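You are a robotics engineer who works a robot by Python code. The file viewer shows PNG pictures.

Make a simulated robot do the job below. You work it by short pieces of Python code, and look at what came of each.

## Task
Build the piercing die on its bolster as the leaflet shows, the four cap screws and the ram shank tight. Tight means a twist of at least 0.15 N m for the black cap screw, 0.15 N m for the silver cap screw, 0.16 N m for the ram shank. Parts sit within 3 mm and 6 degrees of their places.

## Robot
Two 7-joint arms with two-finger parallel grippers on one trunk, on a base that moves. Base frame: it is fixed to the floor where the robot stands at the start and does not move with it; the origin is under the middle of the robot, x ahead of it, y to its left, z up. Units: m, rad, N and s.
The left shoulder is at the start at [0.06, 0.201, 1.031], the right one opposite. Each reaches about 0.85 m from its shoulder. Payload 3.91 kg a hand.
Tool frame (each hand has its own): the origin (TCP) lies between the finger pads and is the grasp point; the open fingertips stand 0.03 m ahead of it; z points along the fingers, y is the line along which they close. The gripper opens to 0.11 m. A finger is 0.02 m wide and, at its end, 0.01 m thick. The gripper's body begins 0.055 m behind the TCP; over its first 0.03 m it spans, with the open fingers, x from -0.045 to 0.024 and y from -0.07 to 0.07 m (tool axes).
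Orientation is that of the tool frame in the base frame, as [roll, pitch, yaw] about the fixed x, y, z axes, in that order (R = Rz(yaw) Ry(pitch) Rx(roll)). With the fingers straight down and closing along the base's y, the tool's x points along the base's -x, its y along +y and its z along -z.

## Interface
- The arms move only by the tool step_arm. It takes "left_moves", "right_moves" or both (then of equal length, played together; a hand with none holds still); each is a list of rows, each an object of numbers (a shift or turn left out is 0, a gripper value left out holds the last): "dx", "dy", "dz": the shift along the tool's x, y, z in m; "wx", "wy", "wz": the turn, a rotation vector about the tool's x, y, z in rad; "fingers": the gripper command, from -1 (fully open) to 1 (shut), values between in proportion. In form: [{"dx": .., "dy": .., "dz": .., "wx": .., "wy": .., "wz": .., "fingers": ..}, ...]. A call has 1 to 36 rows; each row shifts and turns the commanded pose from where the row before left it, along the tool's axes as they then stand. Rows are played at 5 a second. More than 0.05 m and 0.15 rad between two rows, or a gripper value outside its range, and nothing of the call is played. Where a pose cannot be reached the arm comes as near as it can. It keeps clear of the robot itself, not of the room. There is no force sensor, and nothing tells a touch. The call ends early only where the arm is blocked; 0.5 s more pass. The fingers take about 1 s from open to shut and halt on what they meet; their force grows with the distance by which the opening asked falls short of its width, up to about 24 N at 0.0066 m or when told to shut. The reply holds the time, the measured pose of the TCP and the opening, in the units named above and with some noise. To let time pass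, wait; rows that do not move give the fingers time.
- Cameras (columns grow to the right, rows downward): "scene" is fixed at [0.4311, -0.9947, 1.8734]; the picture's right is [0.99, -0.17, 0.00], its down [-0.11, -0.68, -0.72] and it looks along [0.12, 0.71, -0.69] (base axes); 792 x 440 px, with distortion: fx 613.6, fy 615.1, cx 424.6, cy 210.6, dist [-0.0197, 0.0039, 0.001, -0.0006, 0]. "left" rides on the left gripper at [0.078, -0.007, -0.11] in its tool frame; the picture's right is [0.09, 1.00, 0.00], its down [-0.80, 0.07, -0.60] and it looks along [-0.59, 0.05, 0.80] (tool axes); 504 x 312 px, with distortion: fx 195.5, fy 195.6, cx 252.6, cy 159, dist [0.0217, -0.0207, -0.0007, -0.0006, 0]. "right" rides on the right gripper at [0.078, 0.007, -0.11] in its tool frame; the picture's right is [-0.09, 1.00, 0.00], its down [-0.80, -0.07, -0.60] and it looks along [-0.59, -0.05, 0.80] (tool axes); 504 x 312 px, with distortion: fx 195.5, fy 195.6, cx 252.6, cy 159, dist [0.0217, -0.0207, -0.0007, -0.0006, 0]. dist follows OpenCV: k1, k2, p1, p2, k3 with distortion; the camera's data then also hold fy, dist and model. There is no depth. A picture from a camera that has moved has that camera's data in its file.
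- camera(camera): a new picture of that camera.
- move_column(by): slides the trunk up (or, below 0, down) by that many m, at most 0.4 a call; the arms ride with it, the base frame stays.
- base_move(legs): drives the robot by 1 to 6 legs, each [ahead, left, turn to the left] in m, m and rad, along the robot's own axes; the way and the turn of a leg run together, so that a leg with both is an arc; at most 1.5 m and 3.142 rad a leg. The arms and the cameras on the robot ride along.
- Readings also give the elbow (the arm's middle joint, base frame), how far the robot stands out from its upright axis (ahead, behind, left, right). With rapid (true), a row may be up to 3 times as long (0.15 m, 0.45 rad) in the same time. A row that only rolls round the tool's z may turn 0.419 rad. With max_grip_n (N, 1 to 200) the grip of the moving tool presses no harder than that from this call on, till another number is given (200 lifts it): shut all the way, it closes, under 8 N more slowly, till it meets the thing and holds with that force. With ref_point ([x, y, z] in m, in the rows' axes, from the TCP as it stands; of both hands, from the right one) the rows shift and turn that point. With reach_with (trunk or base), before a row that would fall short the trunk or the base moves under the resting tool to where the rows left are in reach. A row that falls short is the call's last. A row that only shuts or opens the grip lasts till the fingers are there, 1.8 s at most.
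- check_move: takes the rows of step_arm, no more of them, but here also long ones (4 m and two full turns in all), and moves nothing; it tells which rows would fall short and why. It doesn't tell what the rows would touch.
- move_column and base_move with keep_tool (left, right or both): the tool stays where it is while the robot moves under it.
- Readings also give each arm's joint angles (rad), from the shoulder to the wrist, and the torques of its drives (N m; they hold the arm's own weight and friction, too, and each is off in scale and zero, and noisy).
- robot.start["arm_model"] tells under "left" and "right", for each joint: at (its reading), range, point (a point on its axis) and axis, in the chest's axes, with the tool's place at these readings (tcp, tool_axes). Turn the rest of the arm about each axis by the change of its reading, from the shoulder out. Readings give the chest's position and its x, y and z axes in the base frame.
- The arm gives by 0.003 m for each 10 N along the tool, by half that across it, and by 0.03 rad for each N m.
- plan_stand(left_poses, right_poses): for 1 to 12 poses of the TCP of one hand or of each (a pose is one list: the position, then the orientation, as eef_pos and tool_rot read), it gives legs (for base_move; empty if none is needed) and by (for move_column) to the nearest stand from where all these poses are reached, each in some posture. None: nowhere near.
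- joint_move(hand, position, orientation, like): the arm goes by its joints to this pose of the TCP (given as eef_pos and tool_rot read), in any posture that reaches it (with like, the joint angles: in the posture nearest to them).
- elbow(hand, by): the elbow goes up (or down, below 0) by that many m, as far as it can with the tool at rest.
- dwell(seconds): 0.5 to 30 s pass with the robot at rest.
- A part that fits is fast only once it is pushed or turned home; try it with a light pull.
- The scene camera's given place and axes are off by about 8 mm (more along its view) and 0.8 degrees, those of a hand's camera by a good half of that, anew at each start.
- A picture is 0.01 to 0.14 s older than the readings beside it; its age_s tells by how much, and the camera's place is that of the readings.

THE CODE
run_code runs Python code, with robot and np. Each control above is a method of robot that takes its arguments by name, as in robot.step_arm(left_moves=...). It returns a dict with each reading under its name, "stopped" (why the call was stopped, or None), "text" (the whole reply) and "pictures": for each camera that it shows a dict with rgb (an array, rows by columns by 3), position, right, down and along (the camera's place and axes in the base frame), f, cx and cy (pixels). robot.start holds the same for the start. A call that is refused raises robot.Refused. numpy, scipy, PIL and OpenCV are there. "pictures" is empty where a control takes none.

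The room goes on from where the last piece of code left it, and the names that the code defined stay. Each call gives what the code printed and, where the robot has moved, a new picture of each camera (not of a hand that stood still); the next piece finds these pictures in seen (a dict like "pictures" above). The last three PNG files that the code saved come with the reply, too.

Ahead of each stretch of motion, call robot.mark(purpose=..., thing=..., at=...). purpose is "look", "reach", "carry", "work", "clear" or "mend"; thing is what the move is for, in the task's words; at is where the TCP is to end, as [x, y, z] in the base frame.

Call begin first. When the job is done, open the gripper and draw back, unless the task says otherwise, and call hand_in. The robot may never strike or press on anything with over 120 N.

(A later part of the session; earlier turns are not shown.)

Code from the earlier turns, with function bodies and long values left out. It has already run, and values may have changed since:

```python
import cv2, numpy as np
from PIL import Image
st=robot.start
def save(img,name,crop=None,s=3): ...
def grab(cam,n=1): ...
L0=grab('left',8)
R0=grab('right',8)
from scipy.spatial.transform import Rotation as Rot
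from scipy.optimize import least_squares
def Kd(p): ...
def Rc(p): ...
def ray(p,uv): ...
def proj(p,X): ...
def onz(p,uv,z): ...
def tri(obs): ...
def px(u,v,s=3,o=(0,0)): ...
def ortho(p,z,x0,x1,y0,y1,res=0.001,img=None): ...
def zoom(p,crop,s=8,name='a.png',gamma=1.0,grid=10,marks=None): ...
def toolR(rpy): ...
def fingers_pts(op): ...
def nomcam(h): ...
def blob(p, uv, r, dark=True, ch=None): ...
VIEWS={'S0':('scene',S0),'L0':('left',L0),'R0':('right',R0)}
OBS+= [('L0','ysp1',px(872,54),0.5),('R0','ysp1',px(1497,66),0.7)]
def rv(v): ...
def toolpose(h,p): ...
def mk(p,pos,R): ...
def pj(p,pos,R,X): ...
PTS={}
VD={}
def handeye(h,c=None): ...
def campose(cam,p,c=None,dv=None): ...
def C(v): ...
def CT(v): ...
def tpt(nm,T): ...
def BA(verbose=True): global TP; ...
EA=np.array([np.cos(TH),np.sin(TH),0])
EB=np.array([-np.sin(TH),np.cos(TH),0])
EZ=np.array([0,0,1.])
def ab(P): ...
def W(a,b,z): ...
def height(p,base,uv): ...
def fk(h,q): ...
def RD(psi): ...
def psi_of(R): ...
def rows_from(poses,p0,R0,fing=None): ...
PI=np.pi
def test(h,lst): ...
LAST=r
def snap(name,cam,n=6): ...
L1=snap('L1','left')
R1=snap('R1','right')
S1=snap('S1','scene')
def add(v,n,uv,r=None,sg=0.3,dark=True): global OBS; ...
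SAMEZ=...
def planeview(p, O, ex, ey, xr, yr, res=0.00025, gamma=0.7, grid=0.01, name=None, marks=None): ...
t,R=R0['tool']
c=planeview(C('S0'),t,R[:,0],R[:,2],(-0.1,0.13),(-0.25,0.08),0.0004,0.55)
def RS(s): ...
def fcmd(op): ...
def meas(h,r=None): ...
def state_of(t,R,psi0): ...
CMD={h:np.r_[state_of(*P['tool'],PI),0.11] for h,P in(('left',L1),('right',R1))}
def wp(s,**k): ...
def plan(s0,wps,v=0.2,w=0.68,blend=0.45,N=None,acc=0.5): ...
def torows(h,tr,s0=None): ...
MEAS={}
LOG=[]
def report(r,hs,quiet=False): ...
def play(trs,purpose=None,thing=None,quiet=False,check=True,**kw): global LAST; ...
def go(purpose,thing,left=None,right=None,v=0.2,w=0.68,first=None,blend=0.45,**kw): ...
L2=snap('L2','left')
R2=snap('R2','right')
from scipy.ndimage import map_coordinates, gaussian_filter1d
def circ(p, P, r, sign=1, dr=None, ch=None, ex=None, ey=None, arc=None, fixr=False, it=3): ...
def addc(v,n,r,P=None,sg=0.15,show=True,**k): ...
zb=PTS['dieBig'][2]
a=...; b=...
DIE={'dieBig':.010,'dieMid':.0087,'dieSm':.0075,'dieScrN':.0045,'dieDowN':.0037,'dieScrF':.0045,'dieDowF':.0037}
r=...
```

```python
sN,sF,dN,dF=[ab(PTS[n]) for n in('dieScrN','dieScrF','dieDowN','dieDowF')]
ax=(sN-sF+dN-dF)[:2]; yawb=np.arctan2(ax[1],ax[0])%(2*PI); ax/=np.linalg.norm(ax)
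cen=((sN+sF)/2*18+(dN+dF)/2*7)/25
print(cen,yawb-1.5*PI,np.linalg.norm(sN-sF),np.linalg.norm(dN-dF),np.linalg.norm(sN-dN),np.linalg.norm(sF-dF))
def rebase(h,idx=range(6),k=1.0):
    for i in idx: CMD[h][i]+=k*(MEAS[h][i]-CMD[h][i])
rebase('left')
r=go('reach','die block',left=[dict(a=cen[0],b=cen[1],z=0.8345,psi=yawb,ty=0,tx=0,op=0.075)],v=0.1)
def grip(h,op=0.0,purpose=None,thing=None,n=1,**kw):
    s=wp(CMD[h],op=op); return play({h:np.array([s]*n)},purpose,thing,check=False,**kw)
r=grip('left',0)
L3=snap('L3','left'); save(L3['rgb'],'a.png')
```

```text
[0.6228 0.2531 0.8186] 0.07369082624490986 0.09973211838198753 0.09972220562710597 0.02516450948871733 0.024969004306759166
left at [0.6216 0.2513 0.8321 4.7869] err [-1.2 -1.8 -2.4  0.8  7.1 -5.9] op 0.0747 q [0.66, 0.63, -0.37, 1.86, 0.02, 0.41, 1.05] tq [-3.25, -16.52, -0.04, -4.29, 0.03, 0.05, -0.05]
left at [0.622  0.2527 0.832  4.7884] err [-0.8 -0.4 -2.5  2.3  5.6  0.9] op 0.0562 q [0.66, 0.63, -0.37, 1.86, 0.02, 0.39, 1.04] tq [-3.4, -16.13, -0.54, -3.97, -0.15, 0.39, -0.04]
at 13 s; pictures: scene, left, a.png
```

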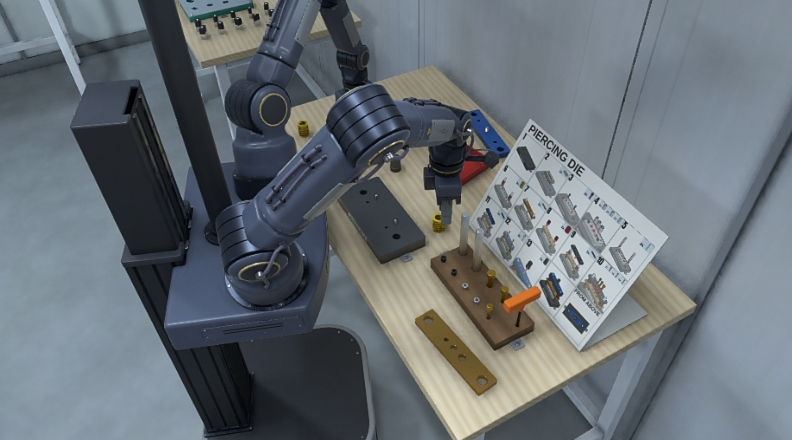

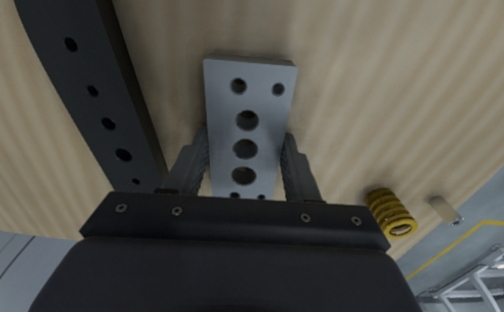

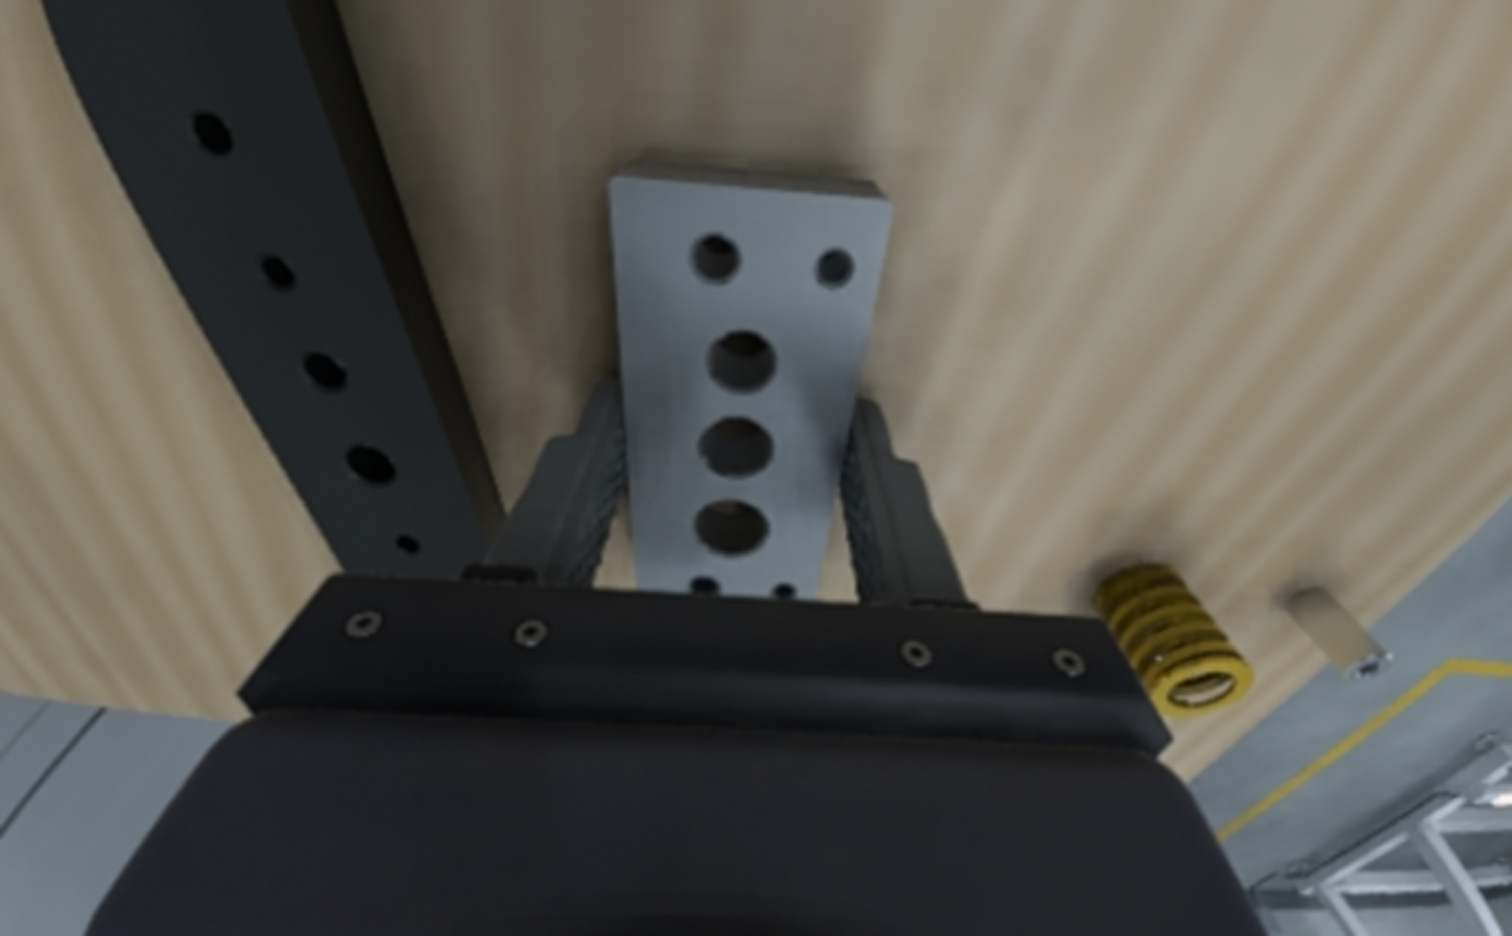

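```python
for l in LOG[-3:]:
    print(state_of(np.array(l['left_eef_pos']),toolR(l['left_tool_rot']),4.7), l['chest position'],l['trunk travel left (down, up)'])
print(CMD['left'],MEAS['left'])
for n,r in[('blkBig',.0065),('blkMid',.005),('blkSm',.004),('blkTR',.0035),('blkTL',.0035)]: addc('L3',n,r,sg=.2)
addc('L3','ysp1',0.009,ch=[1,1,-1.5],sg=.4)
for n,r in list(DIE.items())[:5]:
    Q,rr,e=circ(C('L3'),PTS[n],r); print(n,(ab(Q-PTS[n])*1e3).round(2),rr*2e3,e*1e3)
for v in('L2','L3'):
    planeview(C(v),W(0.6228,0.2531,0.8186),-EB,-EA,(-0.08,0.08),(-0.045,0.045),0.00015,name='a.png' if v=='L2' else 'b.png')
```

```text
[0.6226 0.2527 0.8947 4.7795 0.001  0.0006] [0.2082, -0.0568, 1.1106] [-0.555, 0.035]
[ 0.6215  0.2533  0.8322  4.7875  0.004  -0.0066] [0.2084, -0.0566, 1.1106] [-0.555, 0.035]
[0.6215 0.253  0.8321 4.7895 0.003  0.0006] [0.2085, -0.0566, 1.1106] [-0.555, 0.035]
[0.6228 0.2531 0.8345 4.7861 0.     0.     0.    ] [0.622  0.2527 0.832  4.7884 0.0056 0.0009]
L3 blkBig shift [-1.48  0.41] dia 11.86 rms 0.20
L3 blkMid shift [-1.72  0.52] dia 9.02 rms 0.22
L3 blkSm shift [-2.16  1.05] dia 6.35 rms 0.25
L3 blkTR shift [-1.93  1.57] dia 6.99 rms 0.14
L3 blkTL shift [-1.27  0.4 ] dia 6.31 rms 0.23
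L3 ysp1 shift [0.24 1.02] dia 18.67 rms 0.35
dieBig [-0.91  0.98  0.  ] 21.080640009320657 0.33450016526041454
dieMid [-0.81  1.42  0.  ] 18.87103755142876 0.25526840824327773
dieSm [-0.84  1.42  0.  ] 15.994398262088518 0.16762158667924543
dieScrN [-1.04  1.2   0.  ] 9.214480018490258 0.3610747391601596
dieDowN [-0.62  1.57  0.  ] 8.008550187854627 0.2153130139684346
at 13 s; pictures: a.png, b.png
```

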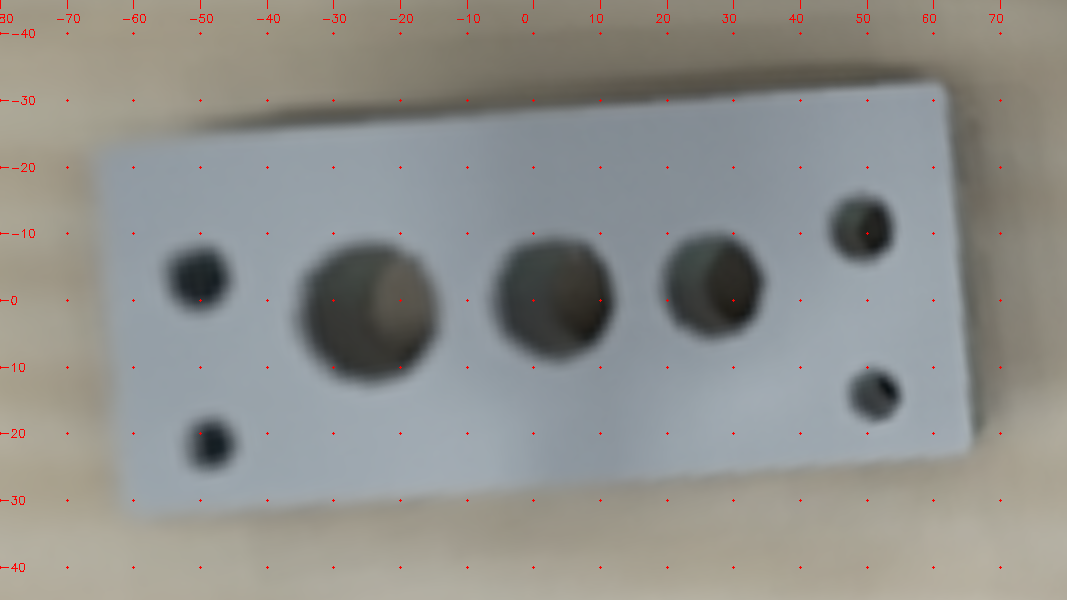

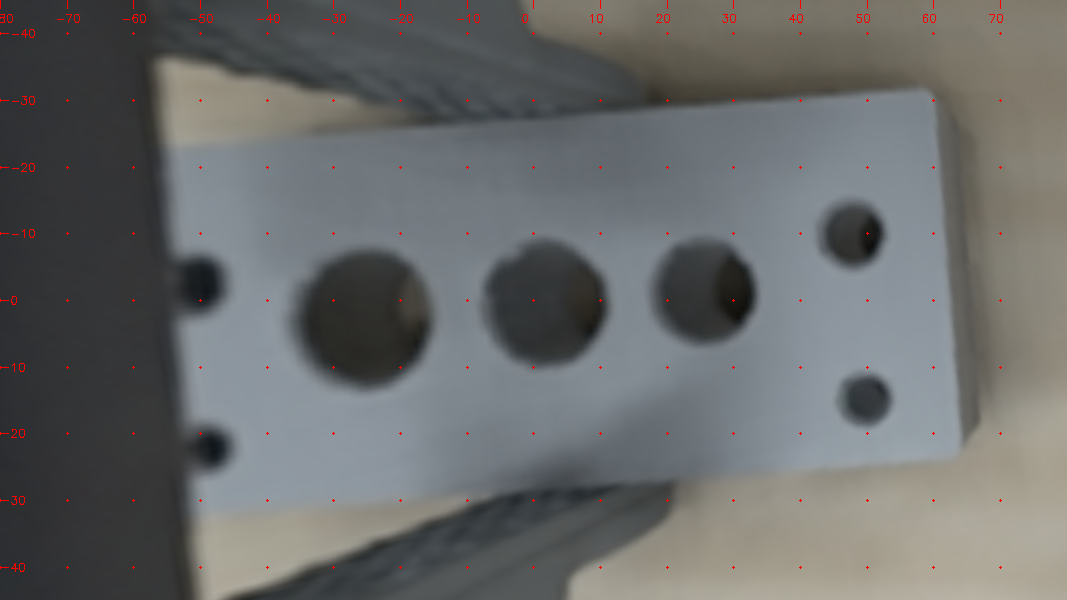

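```python
for i in range(4):
    r=robot.dwell(seconds=0.5)
    for h in('left','right'):
        print(h,state_of(np.array(r[h+'_eef_pos']),toolR(r[h+'_tool_rot']),CMD[h][3]),state_of(*meas(h),CMD[h][3]),r[h+'_joint angles'],r[h+'_joint torques'][4:])
print(robot.camera(camera='left')['pictures']['left']['position'].tolist(), r['left_eef_pos'])
```

```text
left [ 0.6213  0.2531  0.8322  4.7895  0.003  -0.0006] [ 0.6219  0.2528  0.832   4.7886  0.0061 -0.0003] [0.658, 0.63, -0.368, 1.862, 0.024, 0.398, 1.045] [0.01, -0.29, -0.33]
right [ 0.5576 -0.3244  0.9998  5.8355  0.006  -0.0016] [ 0.5576 -0.3253  0.9997  5.8363  0.0097 -0.0024] [-0.143, 0.656, 0.386, 1.806, -0.667, 1.0, -2.124] [-0.13, -0.04, 0.06]
left [0.6212 0.2532 0.8321 4.7865 0.002  0.0026] [0.6218 0.253  0.8319 4.788  0.0062 0.0005] [0.66, 0.628, -0.367, 1.864, 0.024, 0.394, 1.044] [-0.06, 0.38, 0.08]
right [ 0.5575 -0.3243  0.9998  5.8355  0.008  -0.0036] [ 0.5575 -0.3252  0.9997  5.8363  0.0097 -0.0024] [-0.143, 0.656, 0.386, 1.806, -0.667, 1.0, -2.124] [-0.14, -0.09, 0.07]
left [0.6211 0.2532 0.8321 4.7865 0.002  0.0006] [0.6217 0.2529 0.8319 4.7878 0.0058 0.001 ] [0.66, 0.628, -0.367, 1.862, 0.024, 0.396, 1.044] [0.24, -0.29, -0.16]
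right [ 0.5575 -0.3243  0.9998  5.8345  0.006  -0.0016] [ 0.5575 -0.3252  0.9997  5.8363  0.0097 -0.0024] [-0.143, 0.656, 0.386, 1.806, -0.667, 1.0, -2.124] [-0.16, -0.07, 0.07]
left [0.6211 0.2532 0.8321 4.7865 0.002  0.0026] [0.6218 0.253  0.832  4.7877 0.005  0.0008] [0.658, 0.628, -0.368, 1.864, 0.024, 0.394, 1.044] [0.15, 0.29, -0.02]
right [ 0.5575 -0.3243  0.9998  5.8345  0.006  -0.0016] [ 0.5575 -0.3252  0.9997  5.8363  0.0097 -0.0024] [-0.143, 0.656, 0.386, 1.806, -0.667, 1.0, -2.124] [-0.14, -0.07, 0.06]
[0.5357, 0.383, 0.9424] [0.4968, 0.4507, 0.8321]
at 15 s; pictures: scene
```

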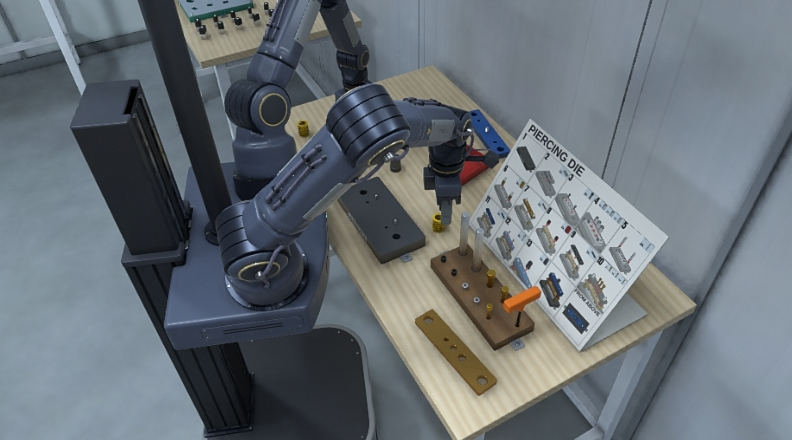

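```python
EEF={'L0':(st['left_eef_pos'],st['left_tool_rot']),'R0':(st['right_eef_pos'],st['right_tool_rot']),
'L1':([0.6305,0.3331,1.1708],[-3.14,-0.005,3.141]),'R1':([0.5844,-0.0624,1.2195],[-3.14,-0.001,3.139]),
'L2':(LOG[0]['left_eef_pos'],LOG[0]['left_tool_rot']),'R2':(LOG[0]['right_eef_pos'],LOG[0]['right_tool_rot']),'L3':(LOG[2]['left_eef_pos'],LOG[2]['left_tool_rot'])}
for v,(t,e) in EEF.items():
    cam,p=VIEWS[v]; p['camtool']=toolpose(cam,p); p['eef']=(np.array(t),toolR(e))
    tc,Rc_=p['camtool']; te,Re=p['eef']
    print(v,'cam-eef world',((tc-te)*1e3).round(1),'tool',(Re.T@(tc-te)*1e3).round(1),'rot world',(Rot.from_matrix(Rc_@Re.T).as_rotvec()*1e3).round(1),'rot tool',(Rot.from_matrix(Re.T@Rc_).as_rotvec()*1e3).round(1))
OBS=[o for o in OBS if not(o[0]=='R2' and o[1]=='holeL')]
import io,contextlib
def BAq(keep=()):
    b=io.StringIO()
    with contextlib.redirect_stdout(b): BA()
    for l in b.getvalue().splitlines():
        w=l.split()[0]
        if w not in PTS or w in keep: print(l)
for mode in('camtool','eef'):
    for v in EEF: VIEWS[v][1]['tool']=VIEWS[v][1][mode]
    print(mode); BAq(('holeL','dieBig'))
```

```text
L0 cam-eef world [ 0.5 -0.3  1.7] tool [-0.5 -0.3 -1.7] rot world [-0.4 -1.1 -0.2] rot tool [ 0.4 -1.1  0.2]
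R0 cam-eef world [-0.5 -1.4  1.2] tool [ 0.5 -1.4 -1.2] rot world [ 1.   1.  -0.5] rot tool [-1.   1.   0.5]
L1 cam-eef world [-0.1 -1.4 -0.3] tool [ 0.1 -1.4  0.3] rot world [2.  1.2 1.1] rot tool [-2.   1.2 -1.1]
R1 cam-eef world [ 0.4 -2.4  0. ] tool [-0.4 -2.4 -0. ] rot world [-0.8  3.  -0.3] rot tool [0.8 3.  0.3]
L2 cam-eef world [ 1.8 -0.4  1.1] tool [ 1.1 -1.5 -1.1] rot world [-0.1 -3.   0.5] rot tool [ 2.7  1.3 -0.5]
R2 cam-eef world [ 0.3 -0.8 -0.1] tool [0.4 0.8 0.1] rot world [-0.9 -2.9  0.8] rot tool [-0.6  3.  -0.8]
L3 cam-eef world [ 0.6 -0.1 -0.1] tool [ 0.3 -0.5  0.1] rot world [-2.3 -1.3 -1.1] rot tool [0.3 2.6 1.1]
camtool
L0 rms 0.25 [] [-0.25  0.36  0.28 -0.85  0.42  0.41]
L1 rms 0.24 [] [ 0.15  0.09  0.03  0.17 -0.57 -0.75]
L2 rms 0.09 [] [-0.48 -0.13 -0.57 -0.2   1.13 -0.15]
L3 rms 0.10 [] [ 0.65 -0.68  0.61 -0.23 -1.39  0.16]
R0 rms 0.26 [] [-0.08 -0.03 -0.04 -0.7   0.04  0.18]
R1 rms 0.17 [] [-0.02  0.29  0.01  0.8   0.03  0.53]
R2 rms 0.13 [] [ 0.11  0.02 -0.3   0.63  0.1  -0.6 ]
S0 rms 0.23 [] 
left tool [[-0.1, 0.0], [0.0, 0.0], [-0.1, -0.1], [-0.2, -0.3], [1.1, 0.5], [-0.4, 0.7], [-0.6, 1.8]]
right tool [[-0.2, 0.2], [-0.1, 0.0], [0.1, -0.1], [-0.1, 0.2], [0.6, -0.3], [0.0, -0.3], [1.0, -0.7], [-0.6, 2.7]]
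scene [ -3.2 -15.6  -1.9  -4.   -7.2  -8.1] +- [2.9 2.  4.3 2.  2.7 1.2]
left [ 8.1  6.4 -1.   2.8 -7.4  6.6] +- [0.5 0.2 0.7 1.2 2.  1.4]
right [-2.9 -1.1 -0.6 -5.1  1.9  2.6] +- [0.5 0.3 0.7 1.  1.7 1.3]
TP [ 0.0223 -0.0623  0.0253  0.0462  0.0092  0.03  ]
dieBig [0.4876 0.4741 0.8181] [0.4 0.5 1. ]
holeL [0.4807 0.1406 0.8279] [0.4 0.5 1. ]
eef
L0 rms 0.31 [] [-0.04  0.41  0.87 -1.33 -1.3  -0.  ]
L1 rms 0.25 [] [-0.12  0.05 -0.3   0.72  0.87  0.08]
L2 rms 0.10 [] [ 0.17 -0.11 -0.08 -0.04 -0.16  0.3 ]
L3 rms 0.10 [] [ 0.08 -0.53  0.07 -0.36 -0.63 -0.17]
R0 rms 0.32 [] [-0.13 -0.03  0.18  0.31 -0.39  0.25]
R1 rms 0.17 [] [-0.04  0.05 -0.15 -1.12  0.33  0.48]
R2 rms 0.15 [] [ 0.09  0.15 -0.35  0.09 -0.16 -0.19]
S0 rms 0.22 [] 
left tool [[-0.1, -0.2], [0.1, -0.1], [-0.1, 0.0], [-0.2, -0.0], [1.1, 0.3], [-0.3, 0.8], [-0.7, 1.9]]
right tool [[-0.2, 0.0], [-0.1, -0.1], [0.1, -0.1], [-0.1, 0.3], [0.9, -0.3], [0.1, -0.1], [1.2, -0.7], [-0.6, 3.0]]
scene [ -2.1 -12.5  -1.6  -5.2  -7.4  -6.5] +- [2.9 2.  4.2 2.  2.7 1.2]
left [ 7.9  6.3 -1.2  3.4 -5.5  4.6] +- [0.6 0.2 0.8 1.2 2.  1.4]
right [-3.1 -1.2 -0.8 -4.4  4.   1.4] +- [0.5 0.3 0.8 1.  1.7 1.2]
TP [ 0.0228 -0.063   0.0251  0.0457  0.0092  0.03  ]
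dieBig [0.4865 0.4743 0.8178] [0.4 0.5 1. ]
holeL [0.4801 0.1415 0.8278] [0.4 0.5 1. ]
at 15 s; pictures: none, as the robot has not moved
```

```python
def eef(h,r=None):
    r=r or LAST; return np.array(r[h+'_eef_pos']),toolR(r[h+'_tool_rot'])
def snap(name,cam,n=6):
    p=grab(cam,n); del p['r']; VIEWS[name]=(cam,p); VD.pop(name,None)
    if cam!='scene': p['camtool']=toolpose(cam,p); p['eef']=eef(cam); p['tool']=p['eef']; p['op']=LAST[cam+'_opening']
    return p
MEAC={}
def report(r,hs,quiet=False):
    for h in hs:
        MEAS[h]=state_of(*eef(h,r),CMD[h][3]); 
        if not quiet:
            MEAC[h]=state_of(*meas(h,r),CMD[h][3])
            print(h,'at',MEAS[h][:4],'err',((MEAS[h]-CMD[h][:6])*1e3).round(1),'cam-eef',((MEAC[h]-MEAS[h])*1e3).round(1),'op',r[h+'_opening'],'\n    q',np.round(r[h+'_joint angles'],2).tolist(),'tq',r[h+'_joint torques'])
LAST=r
# undo the earlier re-basing on the camera-derived pose
CMD['left'][:6]-=np.array([1.0,-0.3,0.8,-4.3,2.3,3.2])*1e-3
r=go('carry','die block',left=[dict(z=0.93),dict(a=0.501,b=-0.095,z=0.935,psi=0.5*PI,ty=0,tx=0)])
L4=snap('L4','left'); save(L4['rgb'],'a.png')
```

```text
left at [ 0.5016 -0.0939  0.9341  1.5693] err [ 0.6  1.1 -0.9 -1.5 -3.  -0.6] cam-eef [-1.2  0.6  2.5  0.1  0.3  1. ] op 0.0562 
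    q [-0.08, 0.47, 0.22, 2.38, -0.87, 0.58, -0.13] tq [-4.45, -12.11, 2.99, -5.47, -0.03, -0.07, 0.02]
at 21 s; pictures: scene, left, a.png
```

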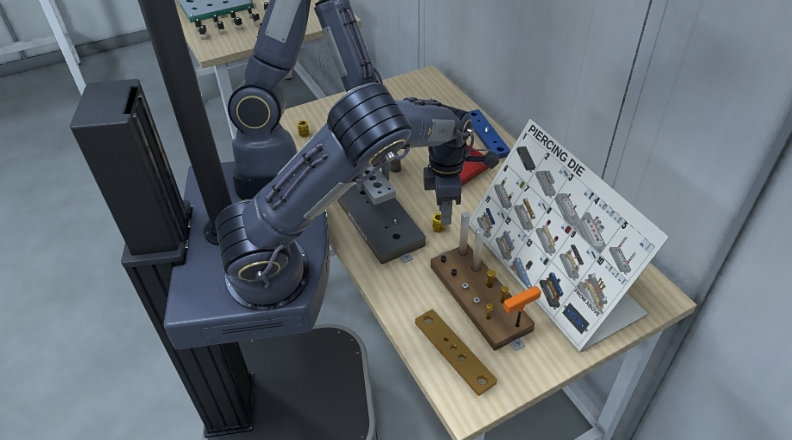

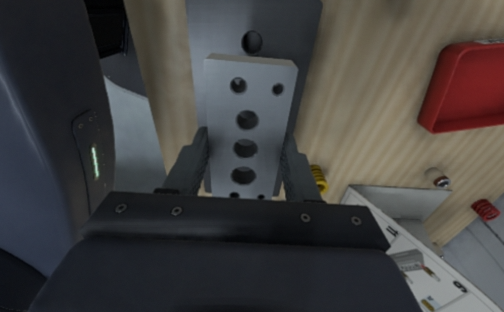

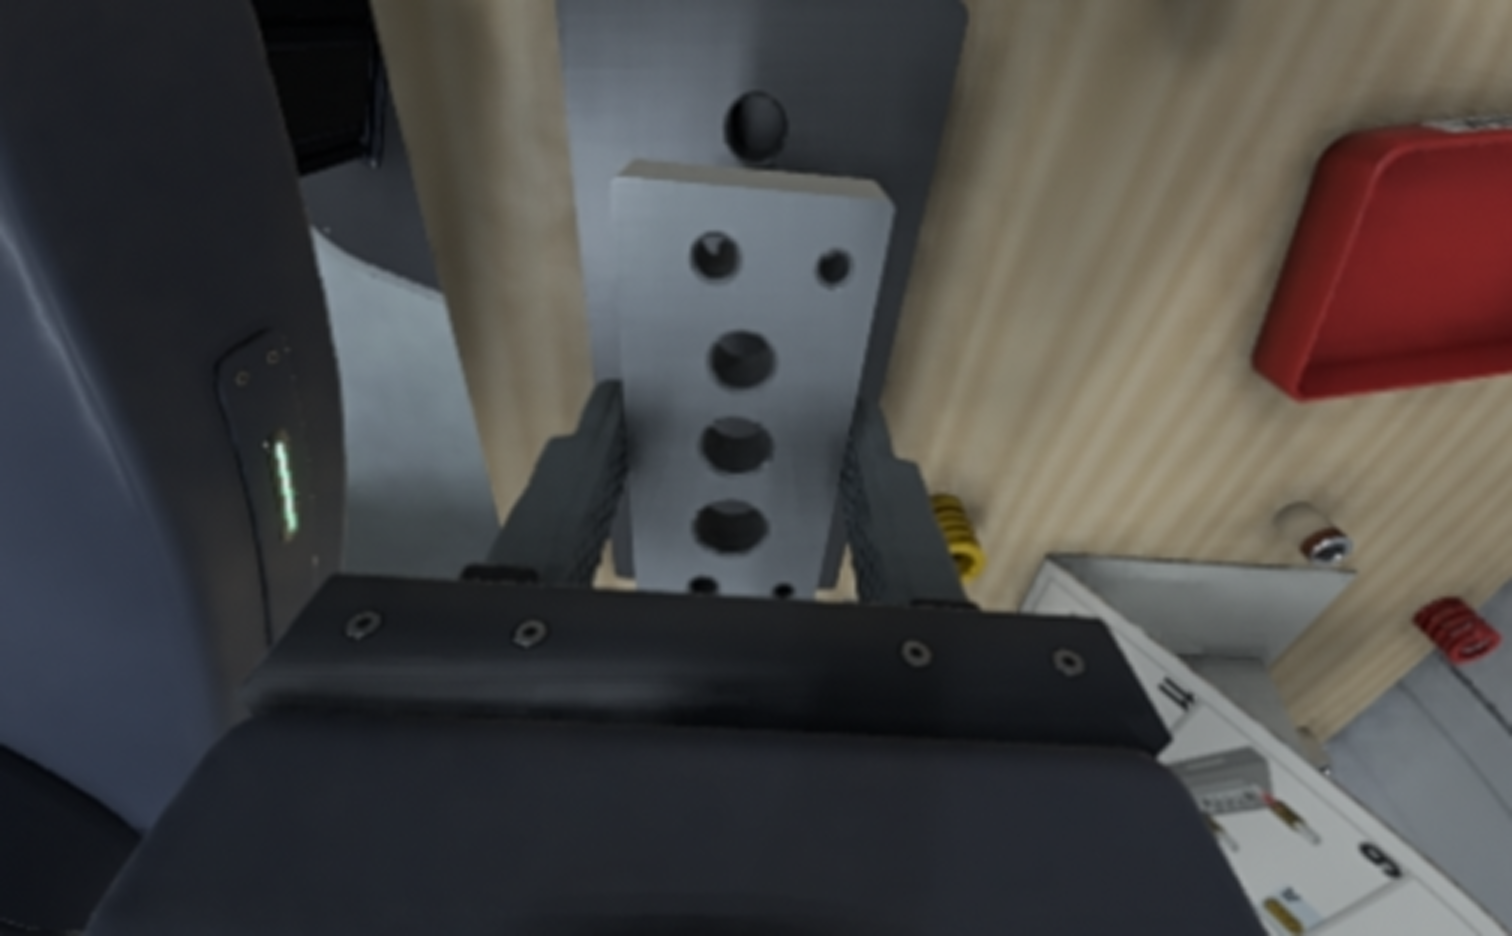

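```python
def edge(p,P0,P1,nrm,dr=0.003,n=30,sign=0,ch=None):
    img=p['f32']; chans=[img.mean(2) if ch is None else img@np.array(ch,np.float32)] if sign else [img[...,i] for i in range(3)]
    ts=np.linspace(0,1,n); rs=np.linspace(-dr,dr,81)
    X=(P0+ts[:,None]*(P1-P0))[:,None,:]+rs[None,:,None]*nrm
    uv=proj(p,X.reshape(-1,3))
    gs=[gaussian_filter1d(map_coordinates(g,[uv[:,1],uv[:,0]],order=3,mode='nearest').reshape(n,-1),2,axis=1,order=1,mode='nearest') for g in chans]
    g=gs[0]*sign if sign else np.sqrt(sum(q*q for q in gs))
    o=rs[g.argmax(1)]
    s=least_squares(lambda x:x[0]*(1-ts)+x[1]*ts-o,[np.median(o)]*2,loss='soft_l1',f_scale=1e-4,x_scale=1e-3)
    return s.x
sN,sF,dN,dF=[PTS[n] for n in('dieScrN','dieScrF','dieDowN','dieDowF')]
bx=sN-sF+dN-dF; bx/=np.linalg.norm(bx); by=np.cross(bx,EZ); bc=((sN+sF)/2*18+(dN+dF)/2*7)/25
if by@(dN-sN)<0: by=-by
LAY={n:np.array([(PTS[n]-bc)@bx,(PTS[n]-bc)@by]) for n in DIE}; print({k:(v*1e3).round(2) for k,v in LAY.items()})
X_,Y_,Z_=np.eye(3)
def inhand(v,lay,rad,x0,sign=1,ch=None,arcs={},sy=1,tilt=True):
    # pose of a holed face in the tool frame: x0=(x,y,z,yaw,pitch)
    p=CT(v); x=np.array(x0,float)
    def pose(x): return x[:3],rv([0,0,x[3]])@rv([0,x[4],0])
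    for k in range(2):
        t,R=pose(x); uv=[];L=[]
        for n in rad:
            l=np.r_[lay[n][0],sy*lay[n][1],0]; Q,rr,e=circ(p,t+R@l,rad[n],sign,ch=ch,ex=R[:,0],ey=R[:,1],arc=arcs.get(n)); uv.append(proj(p,Q)); L.append(l)
        uv=np.array(uv);L=np.array(L)
        def f(x): t,R=pose(x); return np.r_[(proj(p,L@R.T+t)-uv).ravel()/0.15,(x[4]-x0[4])/(0.01 if tilt else 1e-4)]
        s=least_squares(f,x,x_scale=1e-3); x=s.x
    print(v,'in hand',(x*1e3).round(2),'rms px %.2f'%(0.15*np.sqrt(np.mean(s.fun**2))))
    return pose(x)
D5=dict(list(DIE.items())[:5])
for v in('L3','L4'): tb,Rb=inhand(v,LAY,D5,[0,0,0.0135,0,0])
print('L3 top z by eef',eef('left',LOG[2])[0][2])
for mode in('eef','camtool'):
    L4['tool']=L4[mode]; p=C('L4'); zb=PTS['holeL'][2]
    Q,rr,e=circ(p,PTS['holeL'],0.009,sign=1); print(mode,ab(Q),ab(PTS['holeL']),rr*2,e)
    hl=ab(PTS['holeL'])
    print(' back',hl[0]+0.059+edge(p,W(hl[0]+0.059,-0.005,zb),W(hl[0]+0.059,-0.12,zb),EA),' front',hl[0]-0.059+edge(p,W(hl[0]-0.059,-0.005,zb),W(hl[0]-0.059,-0.12,zb),EA))
L4['tool']=L4['eef']
print([ (n,ab(PTS[n])) for n in('holeL','holeR','scrL','scrR','dowL','dowR')])
planeview(C('L4'),W(0.501,-0.1207,0.828),-EB,-EA,(-0.14,0.14),(-0.08,0.08),0.00025,name='a.png')
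```

```text
{'dieBig': array([-24.68,   0.09]), 'dieMid': array([3.04, 0.01]), 'dieSm': array([26.87, -0.14]), 'dieScrN': array([49.81, -7.07]), 'dieDowN': array([49.89, 18.09]), 'dieScrF': array([-49.85,  -6.96]), 'dieDowF': array([-49.78,  17.99])}
L3 in hand [-1.87 -0.04 13.95  0.09 -9.22] rms px 0.18
L4 in hand [ -1.43  -0.29  14.46   0.18 -11.8 ] rms px 0.14
L3 top z by eef 0.8321
eef [ 0.5015 -0.0332  0.8278] [ 0.4996 -0.0315  0.8278] 0.02121474068582535 0.0005302298024448257
 back [0.5608 0.5609]  front [0.4412 0.4415]
camtool [ 0.5002 -0.0329  0.8278] [ 0.4996 -0.0315  0.8278] 0.021476773660304184 0.0005432700664875444
 back [0.5602 0.5602]  front [0.4391 0.4396]
[('holeL', array([ 0.4996, -0.0315,  0.8278])), ('holeR', array([ 0.5   , -0.2071,  0.8278])), ('scrL', array([ 0.493 , -0.0696,  0.8279])), ('scrR', array([ 0.4931, -0.1695,  0.8279])), ('dowL', array([ 0.518 , -0.0692,  0.8384])), ('dowR', array([ 0.5182, -0.1697,  0.8384]))]
at 21 s; pictures: a.png
```

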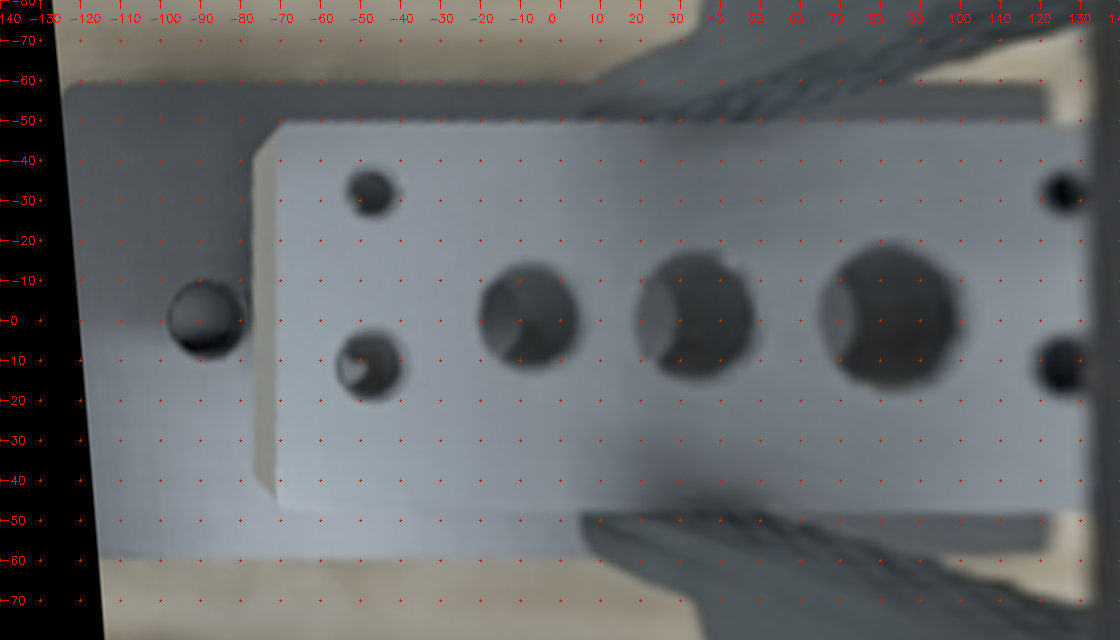

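```python
r=go('carry','die block',left=[dict(a=0.5012,b=-0.119,z=0.90,psi=0.5*PI+0.001),dict(z=0.8775)],v=0.08)
L5=snap('L5','left')
tb,Rb=inhand('L5',LAY,D5,[-.0014,0,0.0142,0,-0.005])
zb=0.8278
for mode in('camtool','eef'):
    L5['tool']=L5[mode]; p=C('L5'); t,R=L5['tool']
    print(mode,'block',ab(t+R@tb),psi_of(R@Rb)-PI/2,' back',0.56+edge(p,W(0.56,-0.035,zb),W(0.56,-0.10,zb),EA),' front',0.441+edge(p,W(0.441,-0.04,zb),W(0.441,-0.10,zb),EA))
planeview(C('L5'),W(0.501,-0.1207,zb),-EB,-EA,(-0.11,0.03),(-0.07,0.07),0.00015,name='a.png',marks=[(-0.0883,-0.0002,0.0097)])
```

```text
left at [ 0.4997 -0.1192  0.8768  1.5693] err [-1.5 -0.2 -0.7 -2.5 -3.  -0.6] cam-eef [-0.5 -0.2  0.1 -0.   2.4  0.3] op 0.0562 
    q [-0.22, 0.73, 0.06, 2.34, -1.15, 0.41, 0.18] tq [-4.47, -15.01, 3.04, -2.83, 0.14, 0.13, -0.11]
L5 in hand [ -1.59  -0.17  14.6   -0.4  -14.45] rms px 0.13
camtool block [ 0.4991 -0.1211  0.8623] -0.001112315058706903  back [0.5595 0.5597]  front [0.4394 0.4396]
eef block [ 0.4995 -0.1208  0.8622] -0.0010890158631817748  back [0.5598 0.5601]  front [0.44   0.4401]
at 23 s; pictures: scene, left, a.png
```

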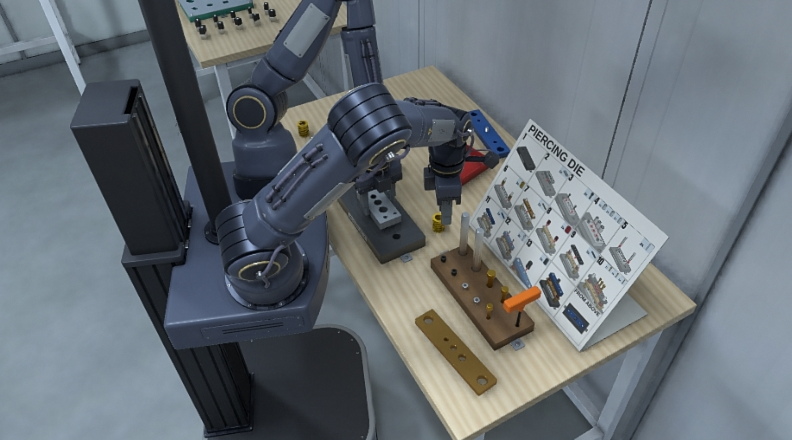

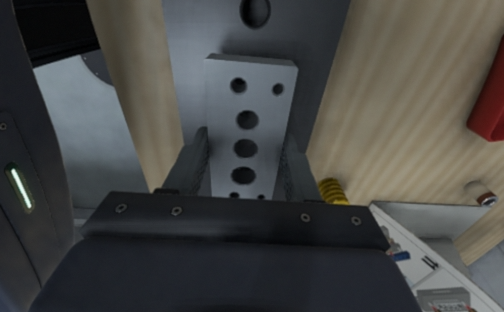

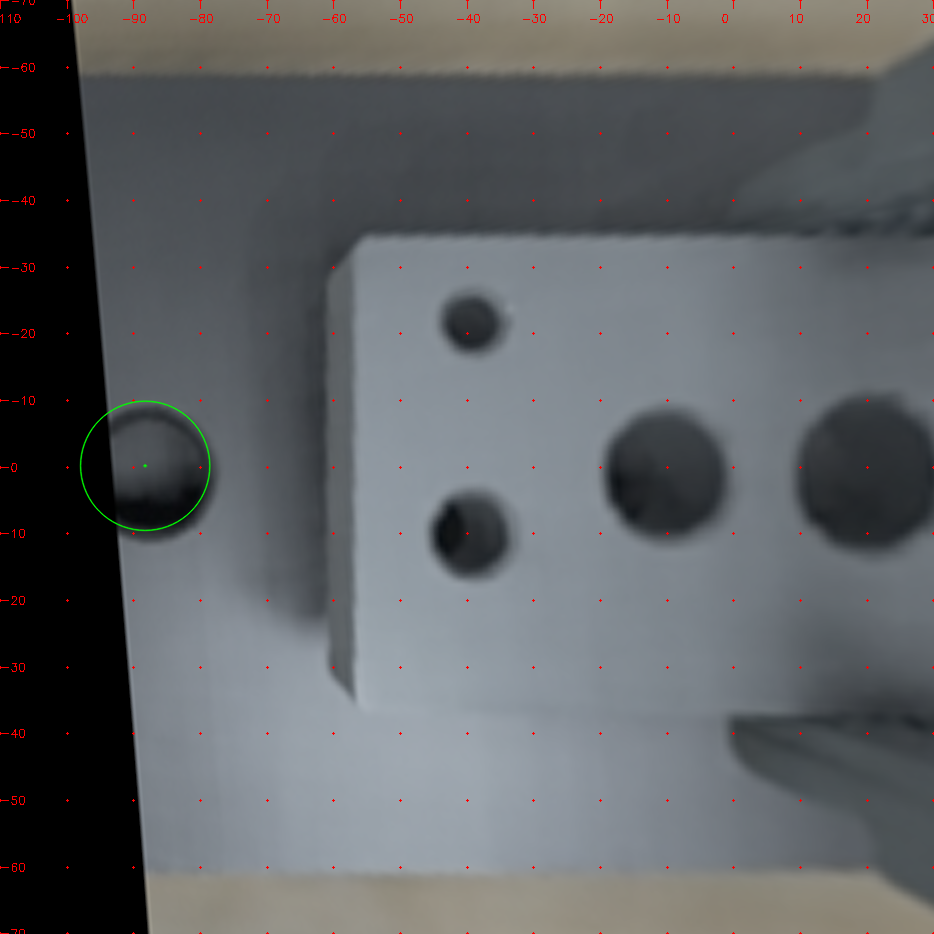

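```python
r=go('carry','die block',left=[dict(da=0.0004,dz=-0.002,ty=0.004),dict(dz=-0.0145)],v=0.02)
L6=snap('L6','left')
tb,Rb=inhand('L6',LAY,D5,[-.0014,0,0.0142,0,-0.005])
p=C('L6'); t,R=L6['tool']
print('block',ab(t+R@tb),psi_of(R@Rb)-PI/2,' back',0.56+edge(p,W(0.56,-0.04,zb),W(0.56,-0.10,zb),EA),' front',0.441+edge(p,W(0.441,-0.04,zb),W(0.441,-0.10,zb),EA))
planeview(C('L6'),W(0.501,-0.1207,zb),-EB,-EA,(-0.11,0.03),(-0.07,0.07),0.00015,name='a.png',marks=[(-0.0883,-0.0002,0.0097)])
```

```text
left at [ 0.4994 -0.1189  0.8634  1.5723] err [-2.2  0.1  2.4  0.5 -0.  -0.6] cam-eef [ 1.1 -0.3 -0.2 -0.4  0.9  1.2] op 0.0562 
    q [-0.26, 0.78, 0.01, 2.32, -1.22, 0.37, 0.26] tq [-3.94, -12.92, 2.23, -0.2, 0.24, 0.41, -0.17]
L6 in hand [ -1.82  -0.14  14.96  -1.16 -26.95] rms px 0.19
block [ 0.4993 -0.1206  0.8484] 0.002657270167073733  back [0.5592 0.5594]  front [0.4383 0.4383]
at 25 s; pictures: scene, left, a.png
```

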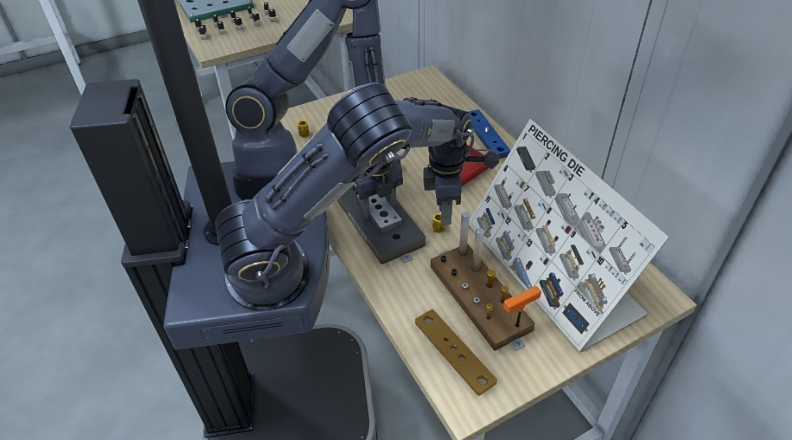

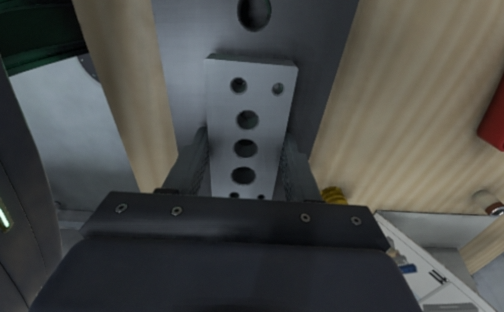

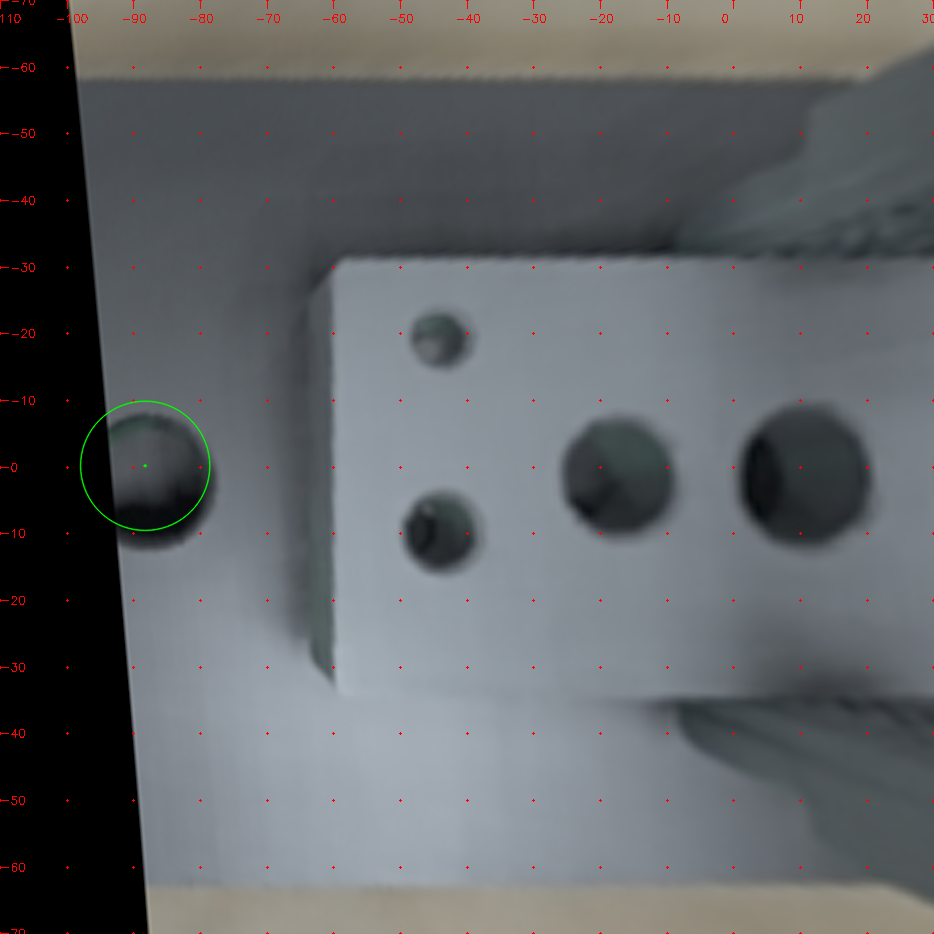

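```python
ims=[planeview(CT(v),np.array([0,0,0.0142]),Y_,-X_,(-0.04,0.04),(-0.075,0.06),0.00015) for v in('L3','L5','L6')]
Image.fromarray(np.hstack(ims)).save('a.png')
for v in('L3','L4','L5','L6'):
    p=CT(v); print(v,[ (circ(p,np.r_[LAY[n]-[.0015,0],0.0142],DIE[n],1,ex=X_,ey=Y_)[0][:2]*1e3).round(1).tolist() for n in D5])
```

```text
L3 [[-26.8, 0.2], [0.8, -0.1], [24.9, -0.2], [48.2, -7.0], [48.0, 17.9]]
L4 [[-26.2, -0.3], [1.9, -0.2], [25.7, -0.2], [48.7, -7.4], [48.6, 17.6]]
L5 [[-26.3, -0.2], [1.8, -0.1], [25.7, -0.1], [48.6, -7.3], [48.6, 17.7]]
L6 [[-26.4, -0.1], [1.7, -0.1], [25.7, -0.0], [48.6, -7.1], [48.7, 17.4]]
at 25 s; pictures: a.png
```

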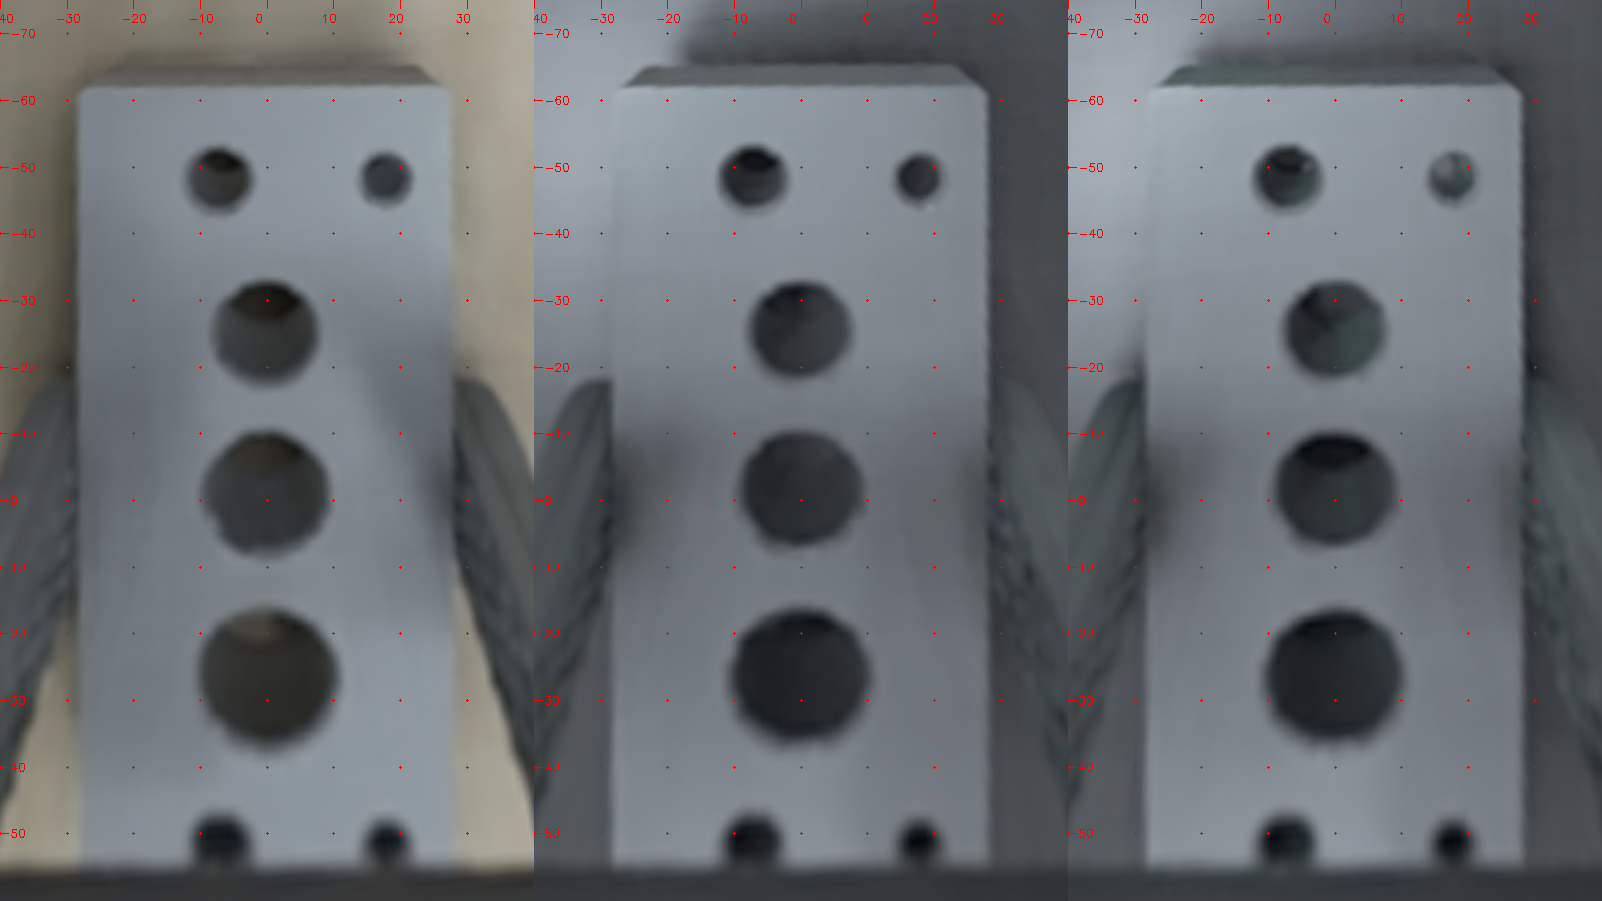

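```python
robot.mark(purpose='clear',thing='die block',at=W(*CMD['left'][:3]).round(4).tolist())
r=play({'left':np.array([wp(CMD['left'],dz=0.002,op=0.075)]*3)},check=False,quiet=True)
bs1=ab(PTS['bs1']); print(bs1,ab(PTS['bs2']))
r=go('reach','black cap screw',left=[dict(z=0.95,ty=0),dict(a=0.41,b=0.301,z=0.95,op=0.035),dict(z=0.89)],
  right=[dict(a=bs1[0],b=bs1[1],z=0.97),dict(z=0.885)],first='right')
L7=snap('L7','left');R3=snap('R3','right');S2=snap('S2','scene')
zoom(R3,(180,20,360,170),7,'a.png',0.7); zoom(L7,(170,20,350,170),7,'b.png',0.8); zoom(S2,(330,150,450,270),8,'c.png',0.8)
```

```text
[ 0.5578 -0.3241  0.8345] [ 0.5578 -0.3688  0.8345]
Traceback (most recent call last):
  File "code25", line 5, in <module>
    r=go('reach','black cap screw',left=[dict(z=0.95,ty=0),dict(a=0.41,b=0.301,z=0.95,op=0.035),dict(z=0.89)],
  File "code14", line 65, in go
    return play({h:plan(CMD[h],ws[h],v,w,blend) for h in hs},purpose,thing,**kw)
  File "code14", line 56, in play
    if 'every row is in reach' not in c: raise RuntimeError(c)
                                         ^^^^^^^^^^^^^^^^^^^^^
RuntimeError: left hand would fall short: row 7, 8, 9, 10, 11, 12, 13, 14, 15, 16, 17 (row 7: the arm would meet the robot's body; short by 0.016 m and 0.0 rad; another posture of the arm reaches the last pose; with reach_with the robot looks for a place from which the rows are in reach)
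at 26 s; pictures: scene, left
```

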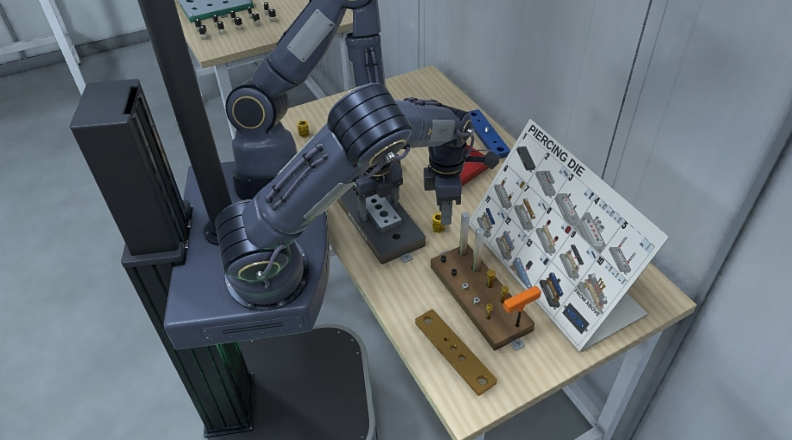

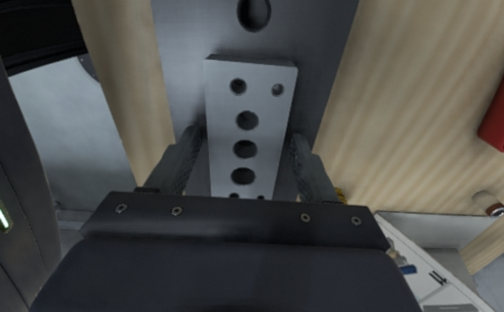

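```python
r=go('reach','black cap screw',left=[dict(z=0.92,ty=0),dict(a=0.545,b=0.06,z=0.93),dict(a=0.51,b=0.22,z=0.93,op=0.035),dict(a=0.41,b=0.301,z=0.925),dict(z=0.89)],
  right=[dict(a=bs1[0],b=bs1[1],z=0.97),dict(z=0.885)],first='right')
L7=snap('L7','left');R3=snap('R3','right');S2=snap('S2','scene')
zoom(R3,(180,20,360,170),7,'a.png',0.7); zoom(L7,(170,20,350,170),7,'b.png',0.8); zoom(S2,(330,150,450,270),8,'c.png',0.8)
```

```text
right at [ 0.5559 -0.3231  0.8857  5.8345] err [-1.8  1.   0.7  1.3  6.  -1.6] cam-eef [ 1.3  1.1 -0.5 -0.6  2.  -0.5] op 0.0297 
    q [-0.15, 0.9, 0.24, 1.85, -0.86, 0.72, -1.98] tq [-3.53, -20.01, 2.03, -2.4, -0.15, -0.09, 0.07]
left at [0.4099 0.3    0.8868 1.5713] err [-0.1 -1.  -3.2 -0.5 -3.  -3.6] cam-eef [-1.1  0.4  1.2 -0.2  4.9  2.1] op 0.0354 
    q [1.51, 0.26, -0.02, 2.26, -0.03, 0.28, -2.72] tq [-0.05, -13.55, 0.14, -2.97, 0.0, 0.02, -0.04]
at 30 s; pictures: scene, right, left, a.png, b.png, c.png
```

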